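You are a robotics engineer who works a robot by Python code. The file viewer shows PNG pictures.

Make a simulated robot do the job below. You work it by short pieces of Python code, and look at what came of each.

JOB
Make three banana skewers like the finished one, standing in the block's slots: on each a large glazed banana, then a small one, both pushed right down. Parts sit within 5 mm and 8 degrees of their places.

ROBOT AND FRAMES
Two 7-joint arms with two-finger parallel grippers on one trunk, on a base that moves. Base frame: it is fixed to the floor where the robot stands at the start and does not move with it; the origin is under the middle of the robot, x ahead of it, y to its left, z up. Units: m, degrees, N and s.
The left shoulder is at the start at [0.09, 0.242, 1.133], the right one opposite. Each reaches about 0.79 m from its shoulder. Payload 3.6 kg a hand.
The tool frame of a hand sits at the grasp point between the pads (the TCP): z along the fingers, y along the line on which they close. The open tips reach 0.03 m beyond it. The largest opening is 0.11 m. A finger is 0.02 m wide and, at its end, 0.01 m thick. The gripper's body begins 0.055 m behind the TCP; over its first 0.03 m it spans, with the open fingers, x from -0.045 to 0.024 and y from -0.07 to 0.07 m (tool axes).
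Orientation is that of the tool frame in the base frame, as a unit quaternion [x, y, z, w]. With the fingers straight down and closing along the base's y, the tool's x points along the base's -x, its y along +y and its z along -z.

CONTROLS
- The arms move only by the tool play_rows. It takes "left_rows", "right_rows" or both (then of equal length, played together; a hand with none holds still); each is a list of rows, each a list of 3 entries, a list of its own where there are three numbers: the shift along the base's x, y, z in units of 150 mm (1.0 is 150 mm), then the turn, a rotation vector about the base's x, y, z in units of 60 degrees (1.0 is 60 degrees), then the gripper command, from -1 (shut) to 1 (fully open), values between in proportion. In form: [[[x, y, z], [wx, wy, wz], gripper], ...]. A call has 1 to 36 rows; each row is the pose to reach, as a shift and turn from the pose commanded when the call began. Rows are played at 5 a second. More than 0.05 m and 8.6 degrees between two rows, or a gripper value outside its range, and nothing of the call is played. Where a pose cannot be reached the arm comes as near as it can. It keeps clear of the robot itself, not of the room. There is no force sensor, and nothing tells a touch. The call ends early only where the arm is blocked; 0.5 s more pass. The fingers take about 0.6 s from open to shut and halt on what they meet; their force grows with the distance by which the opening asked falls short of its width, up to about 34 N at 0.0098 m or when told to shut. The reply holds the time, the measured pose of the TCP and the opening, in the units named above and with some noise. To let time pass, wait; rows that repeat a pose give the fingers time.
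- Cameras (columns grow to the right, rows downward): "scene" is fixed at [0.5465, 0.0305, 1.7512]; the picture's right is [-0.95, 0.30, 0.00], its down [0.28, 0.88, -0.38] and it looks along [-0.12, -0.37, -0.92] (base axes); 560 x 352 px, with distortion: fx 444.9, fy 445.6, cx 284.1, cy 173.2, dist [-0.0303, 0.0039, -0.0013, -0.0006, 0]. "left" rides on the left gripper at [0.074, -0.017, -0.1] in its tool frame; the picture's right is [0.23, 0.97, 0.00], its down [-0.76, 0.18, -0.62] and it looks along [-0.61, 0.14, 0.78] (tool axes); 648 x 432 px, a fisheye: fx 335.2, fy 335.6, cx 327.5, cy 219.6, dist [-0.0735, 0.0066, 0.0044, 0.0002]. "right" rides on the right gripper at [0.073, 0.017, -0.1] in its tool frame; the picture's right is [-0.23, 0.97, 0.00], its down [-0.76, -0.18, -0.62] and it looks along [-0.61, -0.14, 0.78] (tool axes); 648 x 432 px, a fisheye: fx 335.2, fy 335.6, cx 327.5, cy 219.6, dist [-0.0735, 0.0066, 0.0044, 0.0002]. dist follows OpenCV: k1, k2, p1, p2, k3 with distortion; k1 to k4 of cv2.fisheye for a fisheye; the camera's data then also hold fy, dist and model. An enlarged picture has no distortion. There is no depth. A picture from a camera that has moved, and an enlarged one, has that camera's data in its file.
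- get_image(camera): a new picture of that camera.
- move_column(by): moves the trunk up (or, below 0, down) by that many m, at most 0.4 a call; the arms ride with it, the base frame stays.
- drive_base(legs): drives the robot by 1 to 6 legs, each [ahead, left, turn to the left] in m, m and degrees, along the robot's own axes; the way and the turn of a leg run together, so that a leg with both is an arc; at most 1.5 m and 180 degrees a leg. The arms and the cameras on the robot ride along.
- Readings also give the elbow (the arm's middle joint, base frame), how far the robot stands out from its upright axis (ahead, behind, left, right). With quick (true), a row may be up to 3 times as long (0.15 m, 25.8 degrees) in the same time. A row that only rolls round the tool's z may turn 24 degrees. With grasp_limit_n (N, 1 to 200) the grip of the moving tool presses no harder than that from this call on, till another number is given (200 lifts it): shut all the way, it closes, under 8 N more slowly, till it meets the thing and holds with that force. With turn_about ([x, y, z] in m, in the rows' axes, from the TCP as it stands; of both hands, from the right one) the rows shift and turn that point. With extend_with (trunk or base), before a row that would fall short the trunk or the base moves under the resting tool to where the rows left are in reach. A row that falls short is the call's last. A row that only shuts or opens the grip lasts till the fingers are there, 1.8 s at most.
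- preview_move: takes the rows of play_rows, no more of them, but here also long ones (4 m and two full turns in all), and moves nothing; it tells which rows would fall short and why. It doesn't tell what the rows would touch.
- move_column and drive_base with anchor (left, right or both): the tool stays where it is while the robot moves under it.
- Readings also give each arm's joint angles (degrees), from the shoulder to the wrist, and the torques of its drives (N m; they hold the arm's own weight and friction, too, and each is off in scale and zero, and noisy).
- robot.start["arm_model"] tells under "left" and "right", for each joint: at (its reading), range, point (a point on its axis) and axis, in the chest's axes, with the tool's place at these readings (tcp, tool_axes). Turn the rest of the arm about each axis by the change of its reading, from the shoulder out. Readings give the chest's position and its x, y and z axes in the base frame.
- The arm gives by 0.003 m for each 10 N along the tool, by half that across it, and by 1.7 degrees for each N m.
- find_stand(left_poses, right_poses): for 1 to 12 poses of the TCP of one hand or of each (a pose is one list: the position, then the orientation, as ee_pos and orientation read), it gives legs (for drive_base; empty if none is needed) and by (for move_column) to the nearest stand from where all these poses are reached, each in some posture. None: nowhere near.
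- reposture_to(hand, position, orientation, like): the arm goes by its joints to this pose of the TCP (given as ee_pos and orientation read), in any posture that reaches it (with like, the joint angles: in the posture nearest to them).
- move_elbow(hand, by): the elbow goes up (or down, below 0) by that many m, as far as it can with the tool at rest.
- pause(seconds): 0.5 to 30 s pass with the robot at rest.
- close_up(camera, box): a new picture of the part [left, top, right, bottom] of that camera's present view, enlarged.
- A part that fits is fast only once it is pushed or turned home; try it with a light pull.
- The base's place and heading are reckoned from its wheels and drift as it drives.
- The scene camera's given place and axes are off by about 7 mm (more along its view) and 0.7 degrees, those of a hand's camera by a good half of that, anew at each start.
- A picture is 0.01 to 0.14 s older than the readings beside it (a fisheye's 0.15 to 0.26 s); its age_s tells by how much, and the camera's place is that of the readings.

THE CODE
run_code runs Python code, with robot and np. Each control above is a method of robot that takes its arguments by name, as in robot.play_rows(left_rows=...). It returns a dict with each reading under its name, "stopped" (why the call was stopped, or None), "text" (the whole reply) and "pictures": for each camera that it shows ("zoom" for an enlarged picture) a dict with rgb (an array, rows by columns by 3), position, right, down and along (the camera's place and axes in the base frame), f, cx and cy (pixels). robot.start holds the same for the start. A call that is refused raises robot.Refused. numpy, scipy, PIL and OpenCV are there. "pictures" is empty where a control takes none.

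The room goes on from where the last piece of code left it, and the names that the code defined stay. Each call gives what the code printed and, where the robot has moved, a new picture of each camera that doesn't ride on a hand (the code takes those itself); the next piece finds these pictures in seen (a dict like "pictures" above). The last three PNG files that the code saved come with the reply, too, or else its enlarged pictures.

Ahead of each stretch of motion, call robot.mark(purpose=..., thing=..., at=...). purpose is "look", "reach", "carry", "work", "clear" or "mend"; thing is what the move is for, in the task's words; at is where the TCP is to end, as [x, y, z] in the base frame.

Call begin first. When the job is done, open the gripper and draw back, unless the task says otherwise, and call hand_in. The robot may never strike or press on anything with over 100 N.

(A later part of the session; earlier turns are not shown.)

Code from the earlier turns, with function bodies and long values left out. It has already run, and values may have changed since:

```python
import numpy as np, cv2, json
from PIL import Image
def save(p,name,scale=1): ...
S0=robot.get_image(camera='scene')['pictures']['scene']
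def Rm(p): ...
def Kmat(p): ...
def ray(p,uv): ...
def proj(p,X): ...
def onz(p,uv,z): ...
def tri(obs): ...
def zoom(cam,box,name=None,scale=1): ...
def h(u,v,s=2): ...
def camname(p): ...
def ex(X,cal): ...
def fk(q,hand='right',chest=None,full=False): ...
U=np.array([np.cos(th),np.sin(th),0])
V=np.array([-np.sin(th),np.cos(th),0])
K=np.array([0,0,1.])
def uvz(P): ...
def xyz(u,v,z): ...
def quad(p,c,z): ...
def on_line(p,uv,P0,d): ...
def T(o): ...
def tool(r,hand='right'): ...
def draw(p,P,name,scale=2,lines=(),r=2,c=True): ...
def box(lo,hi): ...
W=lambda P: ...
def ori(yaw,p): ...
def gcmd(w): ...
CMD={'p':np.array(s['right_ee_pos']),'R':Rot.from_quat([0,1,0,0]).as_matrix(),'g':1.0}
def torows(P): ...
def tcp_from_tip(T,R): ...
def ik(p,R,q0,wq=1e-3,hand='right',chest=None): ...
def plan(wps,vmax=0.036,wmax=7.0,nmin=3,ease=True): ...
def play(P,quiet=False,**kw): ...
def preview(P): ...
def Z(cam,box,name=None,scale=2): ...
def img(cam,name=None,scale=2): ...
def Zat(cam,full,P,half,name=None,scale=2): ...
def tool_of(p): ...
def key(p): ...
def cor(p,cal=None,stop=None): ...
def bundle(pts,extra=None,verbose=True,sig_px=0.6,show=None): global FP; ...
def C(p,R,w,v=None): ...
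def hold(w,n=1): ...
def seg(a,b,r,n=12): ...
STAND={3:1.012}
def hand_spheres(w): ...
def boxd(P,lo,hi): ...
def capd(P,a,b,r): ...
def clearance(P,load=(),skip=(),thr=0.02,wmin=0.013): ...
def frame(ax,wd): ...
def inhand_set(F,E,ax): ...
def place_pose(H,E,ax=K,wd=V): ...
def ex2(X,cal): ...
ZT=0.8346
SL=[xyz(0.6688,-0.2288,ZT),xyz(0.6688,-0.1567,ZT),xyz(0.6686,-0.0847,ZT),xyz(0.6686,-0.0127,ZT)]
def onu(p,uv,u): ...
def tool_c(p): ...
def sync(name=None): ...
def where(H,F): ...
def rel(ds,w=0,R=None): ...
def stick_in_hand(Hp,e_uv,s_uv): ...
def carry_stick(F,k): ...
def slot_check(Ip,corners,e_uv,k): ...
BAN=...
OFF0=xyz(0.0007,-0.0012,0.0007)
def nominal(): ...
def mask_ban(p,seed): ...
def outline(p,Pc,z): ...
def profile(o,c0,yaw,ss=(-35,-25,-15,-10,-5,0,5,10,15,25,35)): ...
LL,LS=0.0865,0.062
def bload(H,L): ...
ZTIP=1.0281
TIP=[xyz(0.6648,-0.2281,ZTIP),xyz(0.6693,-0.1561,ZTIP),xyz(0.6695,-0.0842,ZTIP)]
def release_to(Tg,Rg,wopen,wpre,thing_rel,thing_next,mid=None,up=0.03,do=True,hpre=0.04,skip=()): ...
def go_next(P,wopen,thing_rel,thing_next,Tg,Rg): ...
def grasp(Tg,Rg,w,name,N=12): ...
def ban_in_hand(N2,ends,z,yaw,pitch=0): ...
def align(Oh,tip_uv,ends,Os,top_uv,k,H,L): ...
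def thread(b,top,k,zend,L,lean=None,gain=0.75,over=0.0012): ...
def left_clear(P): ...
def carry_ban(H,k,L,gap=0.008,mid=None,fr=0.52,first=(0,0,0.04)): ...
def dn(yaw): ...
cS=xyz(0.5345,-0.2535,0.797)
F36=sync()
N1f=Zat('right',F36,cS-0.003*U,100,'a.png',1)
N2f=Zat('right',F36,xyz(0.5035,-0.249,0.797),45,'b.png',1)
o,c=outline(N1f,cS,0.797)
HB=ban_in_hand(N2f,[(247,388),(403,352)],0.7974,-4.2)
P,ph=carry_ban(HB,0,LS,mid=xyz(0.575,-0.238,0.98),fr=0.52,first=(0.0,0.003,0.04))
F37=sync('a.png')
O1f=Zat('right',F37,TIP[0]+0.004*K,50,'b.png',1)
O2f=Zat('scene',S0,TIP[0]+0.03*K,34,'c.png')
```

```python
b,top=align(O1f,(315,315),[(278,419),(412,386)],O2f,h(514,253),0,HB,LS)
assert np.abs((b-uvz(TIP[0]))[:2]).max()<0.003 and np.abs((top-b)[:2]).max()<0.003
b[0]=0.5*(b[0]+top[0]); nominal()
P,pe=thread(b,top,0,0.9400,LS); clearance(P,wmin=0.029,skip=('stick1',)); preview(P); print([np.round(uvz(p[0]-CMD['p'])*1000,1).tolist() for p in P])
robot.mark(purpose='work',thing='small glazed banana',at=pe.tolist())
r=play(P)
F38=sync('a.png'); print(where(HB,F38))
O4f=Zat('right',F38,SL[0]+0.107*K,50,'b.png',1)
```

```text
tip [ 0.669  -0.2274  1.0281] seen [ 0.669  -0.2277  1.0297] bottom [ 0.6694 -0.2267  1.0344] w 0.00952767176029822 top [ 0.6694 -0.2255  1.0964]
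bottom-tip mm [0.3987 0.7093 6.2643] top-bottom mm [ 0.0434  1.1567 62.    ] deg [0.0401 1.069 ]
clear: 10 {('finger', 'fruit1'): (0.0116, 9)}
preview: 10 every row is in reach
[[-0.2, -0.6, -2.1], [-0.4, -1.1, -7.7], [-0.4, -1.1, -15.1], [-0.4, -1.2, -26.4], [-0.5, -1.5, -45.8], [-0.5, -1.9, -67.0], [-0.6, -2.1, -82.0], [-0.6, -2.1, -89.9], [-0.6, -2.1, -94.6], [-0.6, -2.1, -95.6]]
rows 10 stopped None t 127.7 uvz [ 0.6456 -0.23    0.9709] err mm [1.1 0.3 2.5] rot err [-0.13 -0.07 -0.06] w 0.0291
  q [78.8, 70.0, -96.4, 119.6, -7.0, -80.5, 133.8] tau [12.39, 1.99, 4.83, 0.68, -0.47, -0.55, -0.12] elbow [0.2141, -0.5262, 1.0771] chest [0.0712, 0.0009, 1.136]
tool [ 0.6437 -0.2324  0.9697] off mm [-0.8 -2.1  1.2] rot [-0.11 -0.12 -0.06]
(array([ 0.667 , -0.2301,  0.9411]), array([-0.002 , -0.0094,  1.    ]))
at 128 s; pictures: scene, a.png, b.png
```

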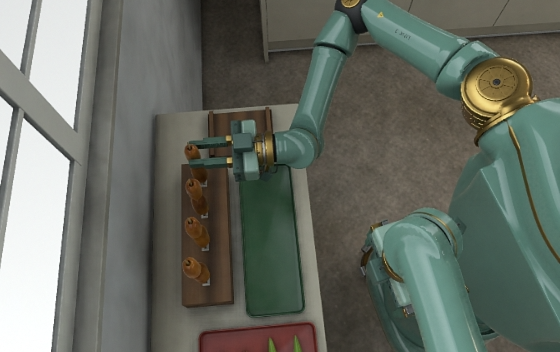

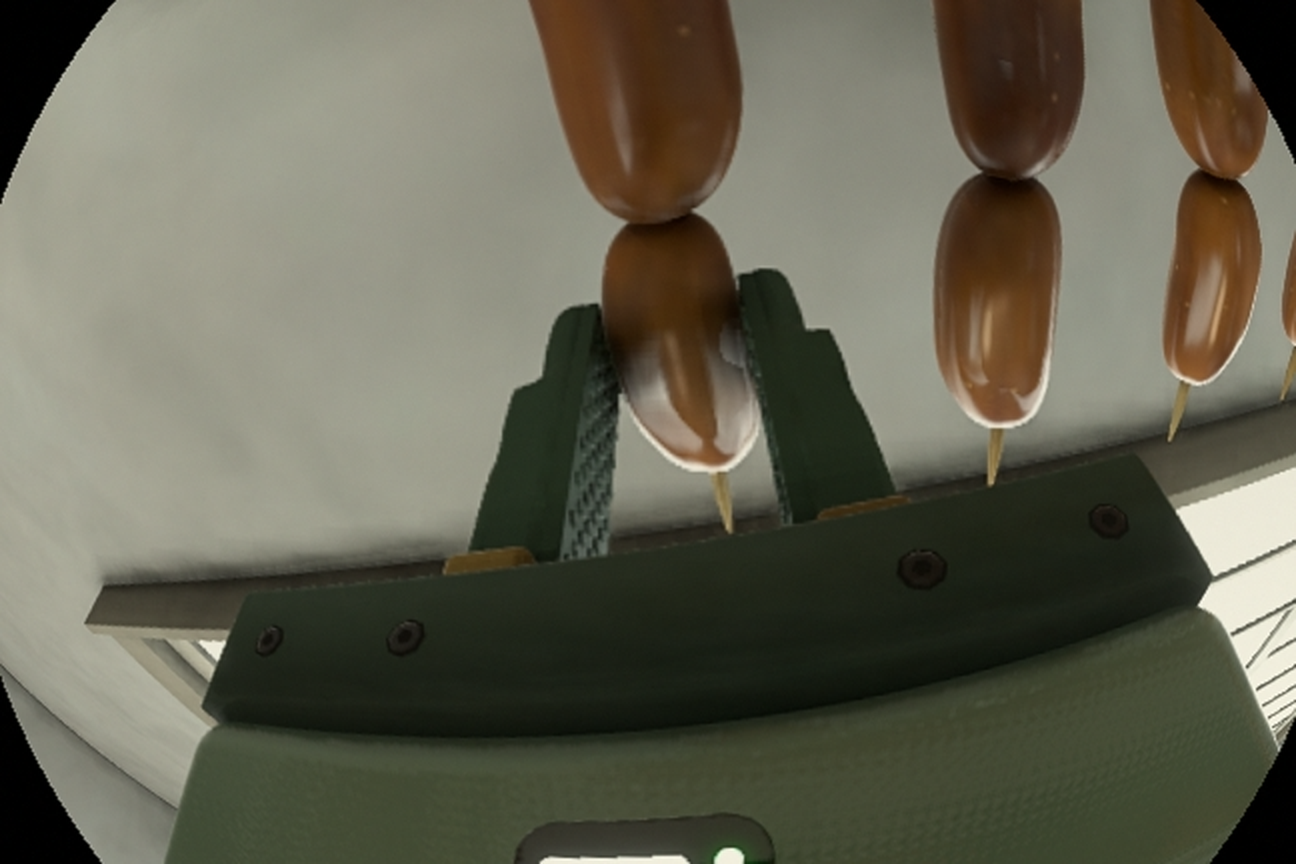

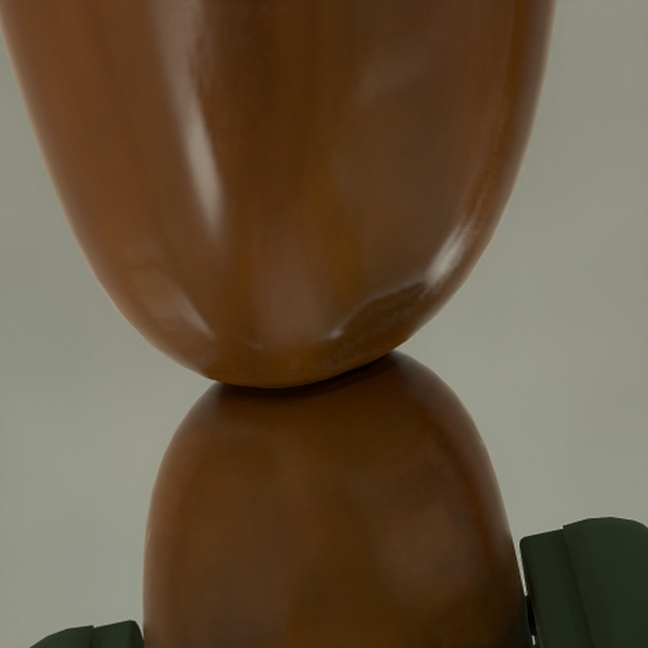

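```python
STAND[0]=1.005; nominal()
tp,tR=CMD['p']+OFF0,CMD['R']
pf=xyz(0.53,-0.215,0.995)
robot.mark(purpose='clear',thing='small glazed banana',at=pf.tolist())
r=play(hold(0.048,1))
P=plan([C(tp+xyz(-0.042,0,0.003),tR,0.048,0.02),C(pf,ori(8,70),0.11,0.03)]); clearance(P); preview(P); left_clear(P)
r=play(P)
```

```text
rows 1 stopped None t 128.3 uvz [ 0.6457 -0.2314  0.9704] err mm [ 1.2 -1.1  2. ] rot err [0.03 0.03 0.27] w 0.0476
  q [78.7, 70.0, -96.4, 119.6, -7.1, -80.5, 133.9] tau [14.41, 1.92, 5.8, 1.15, -1.02, -0.58, -0.12] elbow [0.2141, -0.5262, 1.0771] chest [0.0714, 0.0007, 1.1359]
clear: 7 {('finger', 'stick1'): (0.0168, 0), ('finger', 'fruit1'): (0.0008, 0)}
preview: 7 right hand would fall short: row 6, 7 (row 6: joint 4 at its end (1 is at the shoulder); short by 0.008 m and 2.0 degrees; the last pose is in reach with the trunk moved by 0.05 m; with extend_with the robot looks for a place from which the rows are in reach)
left hand clearance 0.151
rows 7 stopped None t 129.9 uvz [ 0.5455 -0.2194  0.9881] err mm [16.2 -5.6 -6.2] rot err [ 0.03 -6.33 -2.54] w 0.0981
  q [80.1, 82.8, -94.7, 143.7, 10.6, -81.5, 121.1] tau [9.52, 1.93, 4.48, 1.18, -1.26, -0.42, 0.02] elbow [0.1508, -0.546, 1.109] chest [0.0707, -0.0001, 1.1376]
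at 130 s; pictures: scene
```

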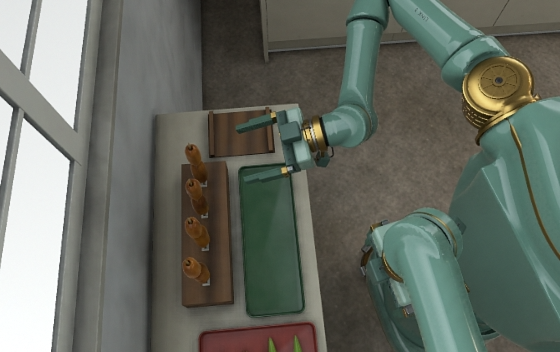

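```python
F39=sync('a.png')
Q1=Z('right',[230,0,560,270],'b.png')
Q2=Zat('scene',S0,SL[1]+0.1*K+0.02*V,80,'c.png')
```

```text
tool [ 0.5455 -0.222   0.9863] off mm [16.2 -8.2 -8. ] rot [-0.03 -6.41 -2.58]
at 130 s; pictures: a.png, b.png, c.png
```

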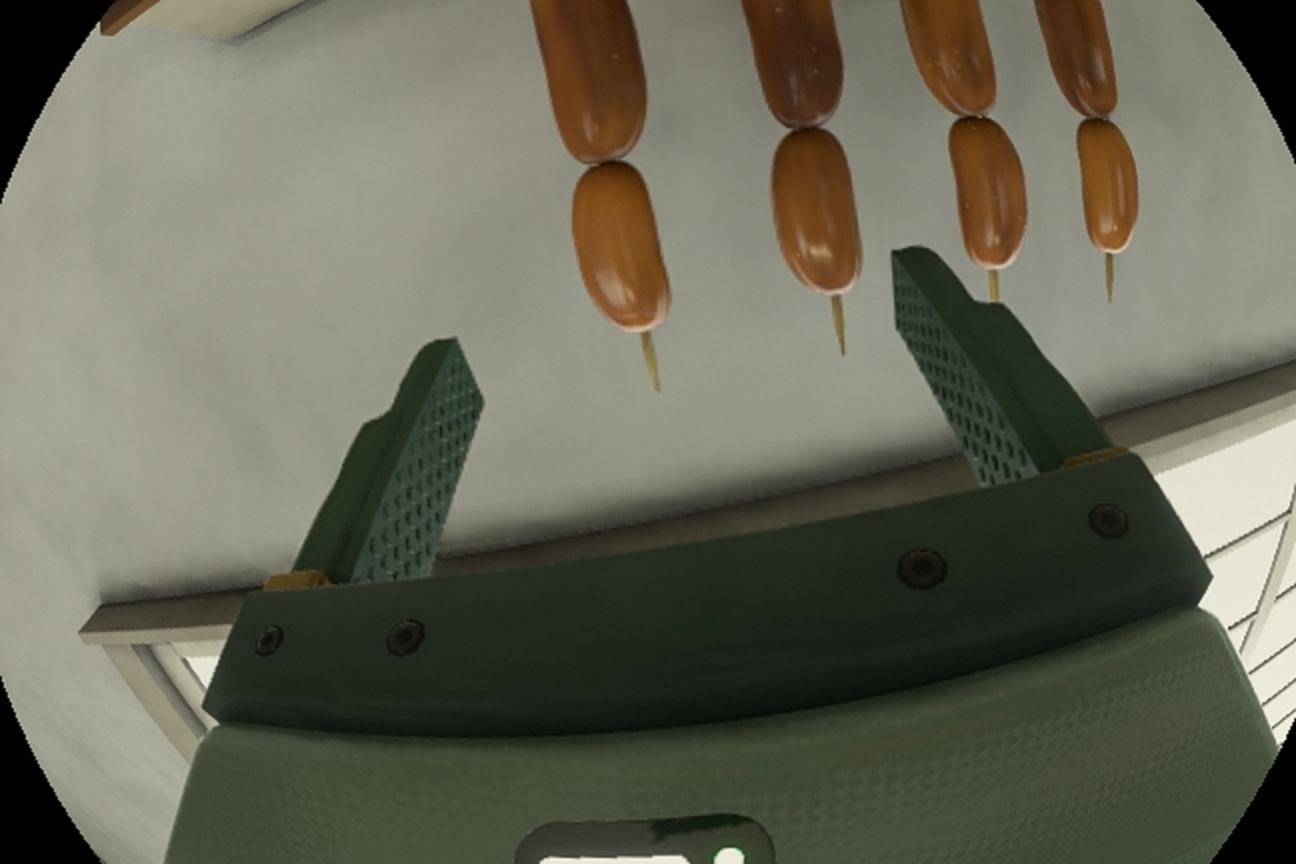

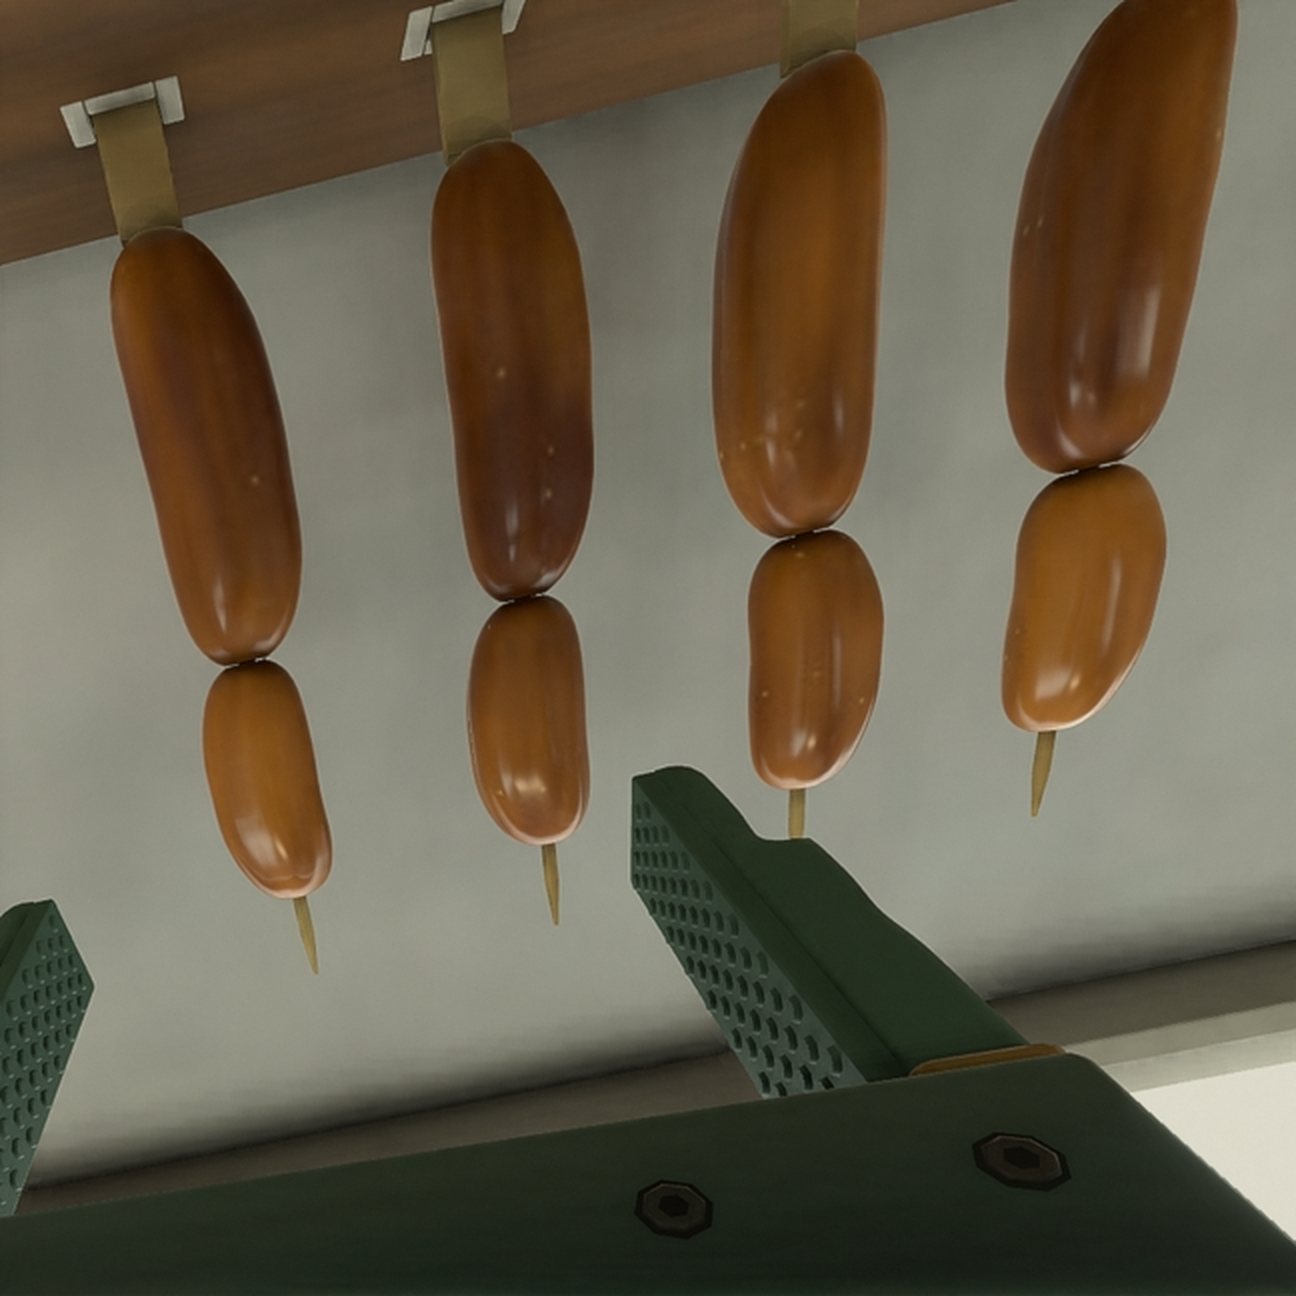

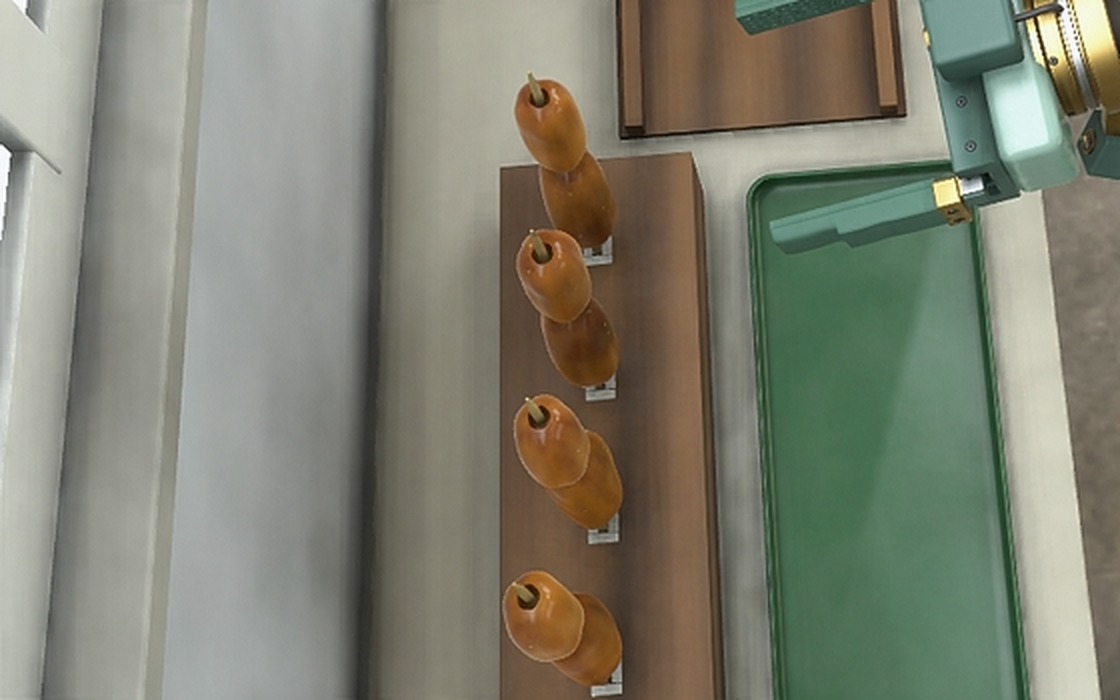

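```python
tips=uvz(onz(cor(Q2),[h(530,74),h(531,232),h(528,399),h(516,585)],ZTIP))
for k,(j,t,tp_) in enumerate((((246,662),(299,897),(316,973)),((524,597),(548,845),(557,924)),((806,534),(797,789),None),((1091,468),(1047,731),(1034,816)))):
    s0=uvz(SL[k]); ul=lambda z:s0[0]+(tips[k][0]-s0[0])*(z-ZT)/(ZTIP-ZT)
    print(k+1,'junction z %.4f'%onu(Q1,h(*j),ul(0.942))[2],'top z %.4f'%onu(Q1,h(*t),ul(1.003)-0.004)[2],'tip z',None if tp_ is None else round(onu(Q1,h(*tp_),tips[k][0])[2],4),'lean deg %.1f'%np.degrees(np.linalg.norm((tips[k]-s0)[:2])/(ZTIP-ZT)))
S9=img('scene')
Image.fromarray(np.hstack([S0['rgb'][80:,140:340],S9['rgb'][80:,140:340]])).resize((1200,816),Image.LANCZOS).save('a.png')
```

```text
1 junction z 0.9393 top z 1.0016 tip z 1.0262 lean deg 1.1
2 junction z 0.9391 top z 1.0019 tip z 1.0266 lean deg 1.1
3 junction z 0.9395 top z 1.0014 tip z None lean deg 0.6
4 junction z 0.9393 top z 1.0012 tip z 1.0262 lean deg 0.9
at 130 s; pictures: a.png
```

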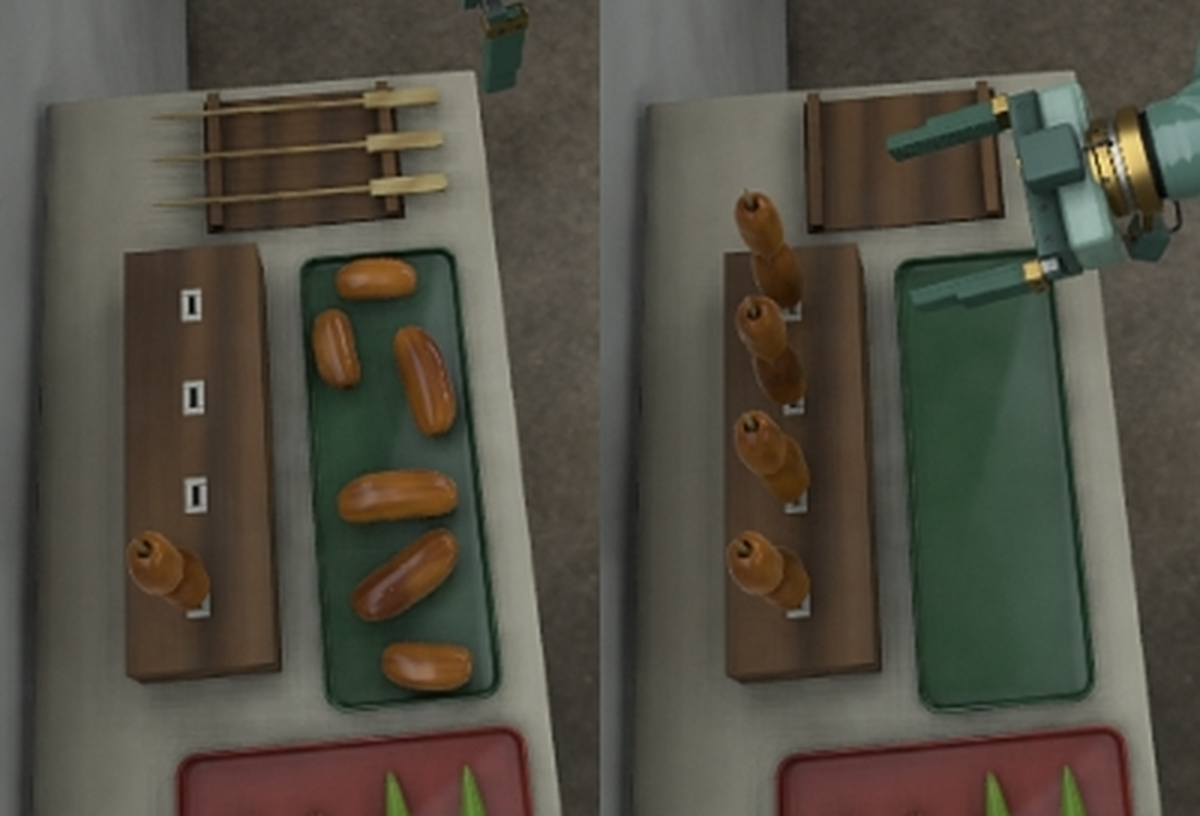

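Request:
hand_in()

```text
Handed in.
```

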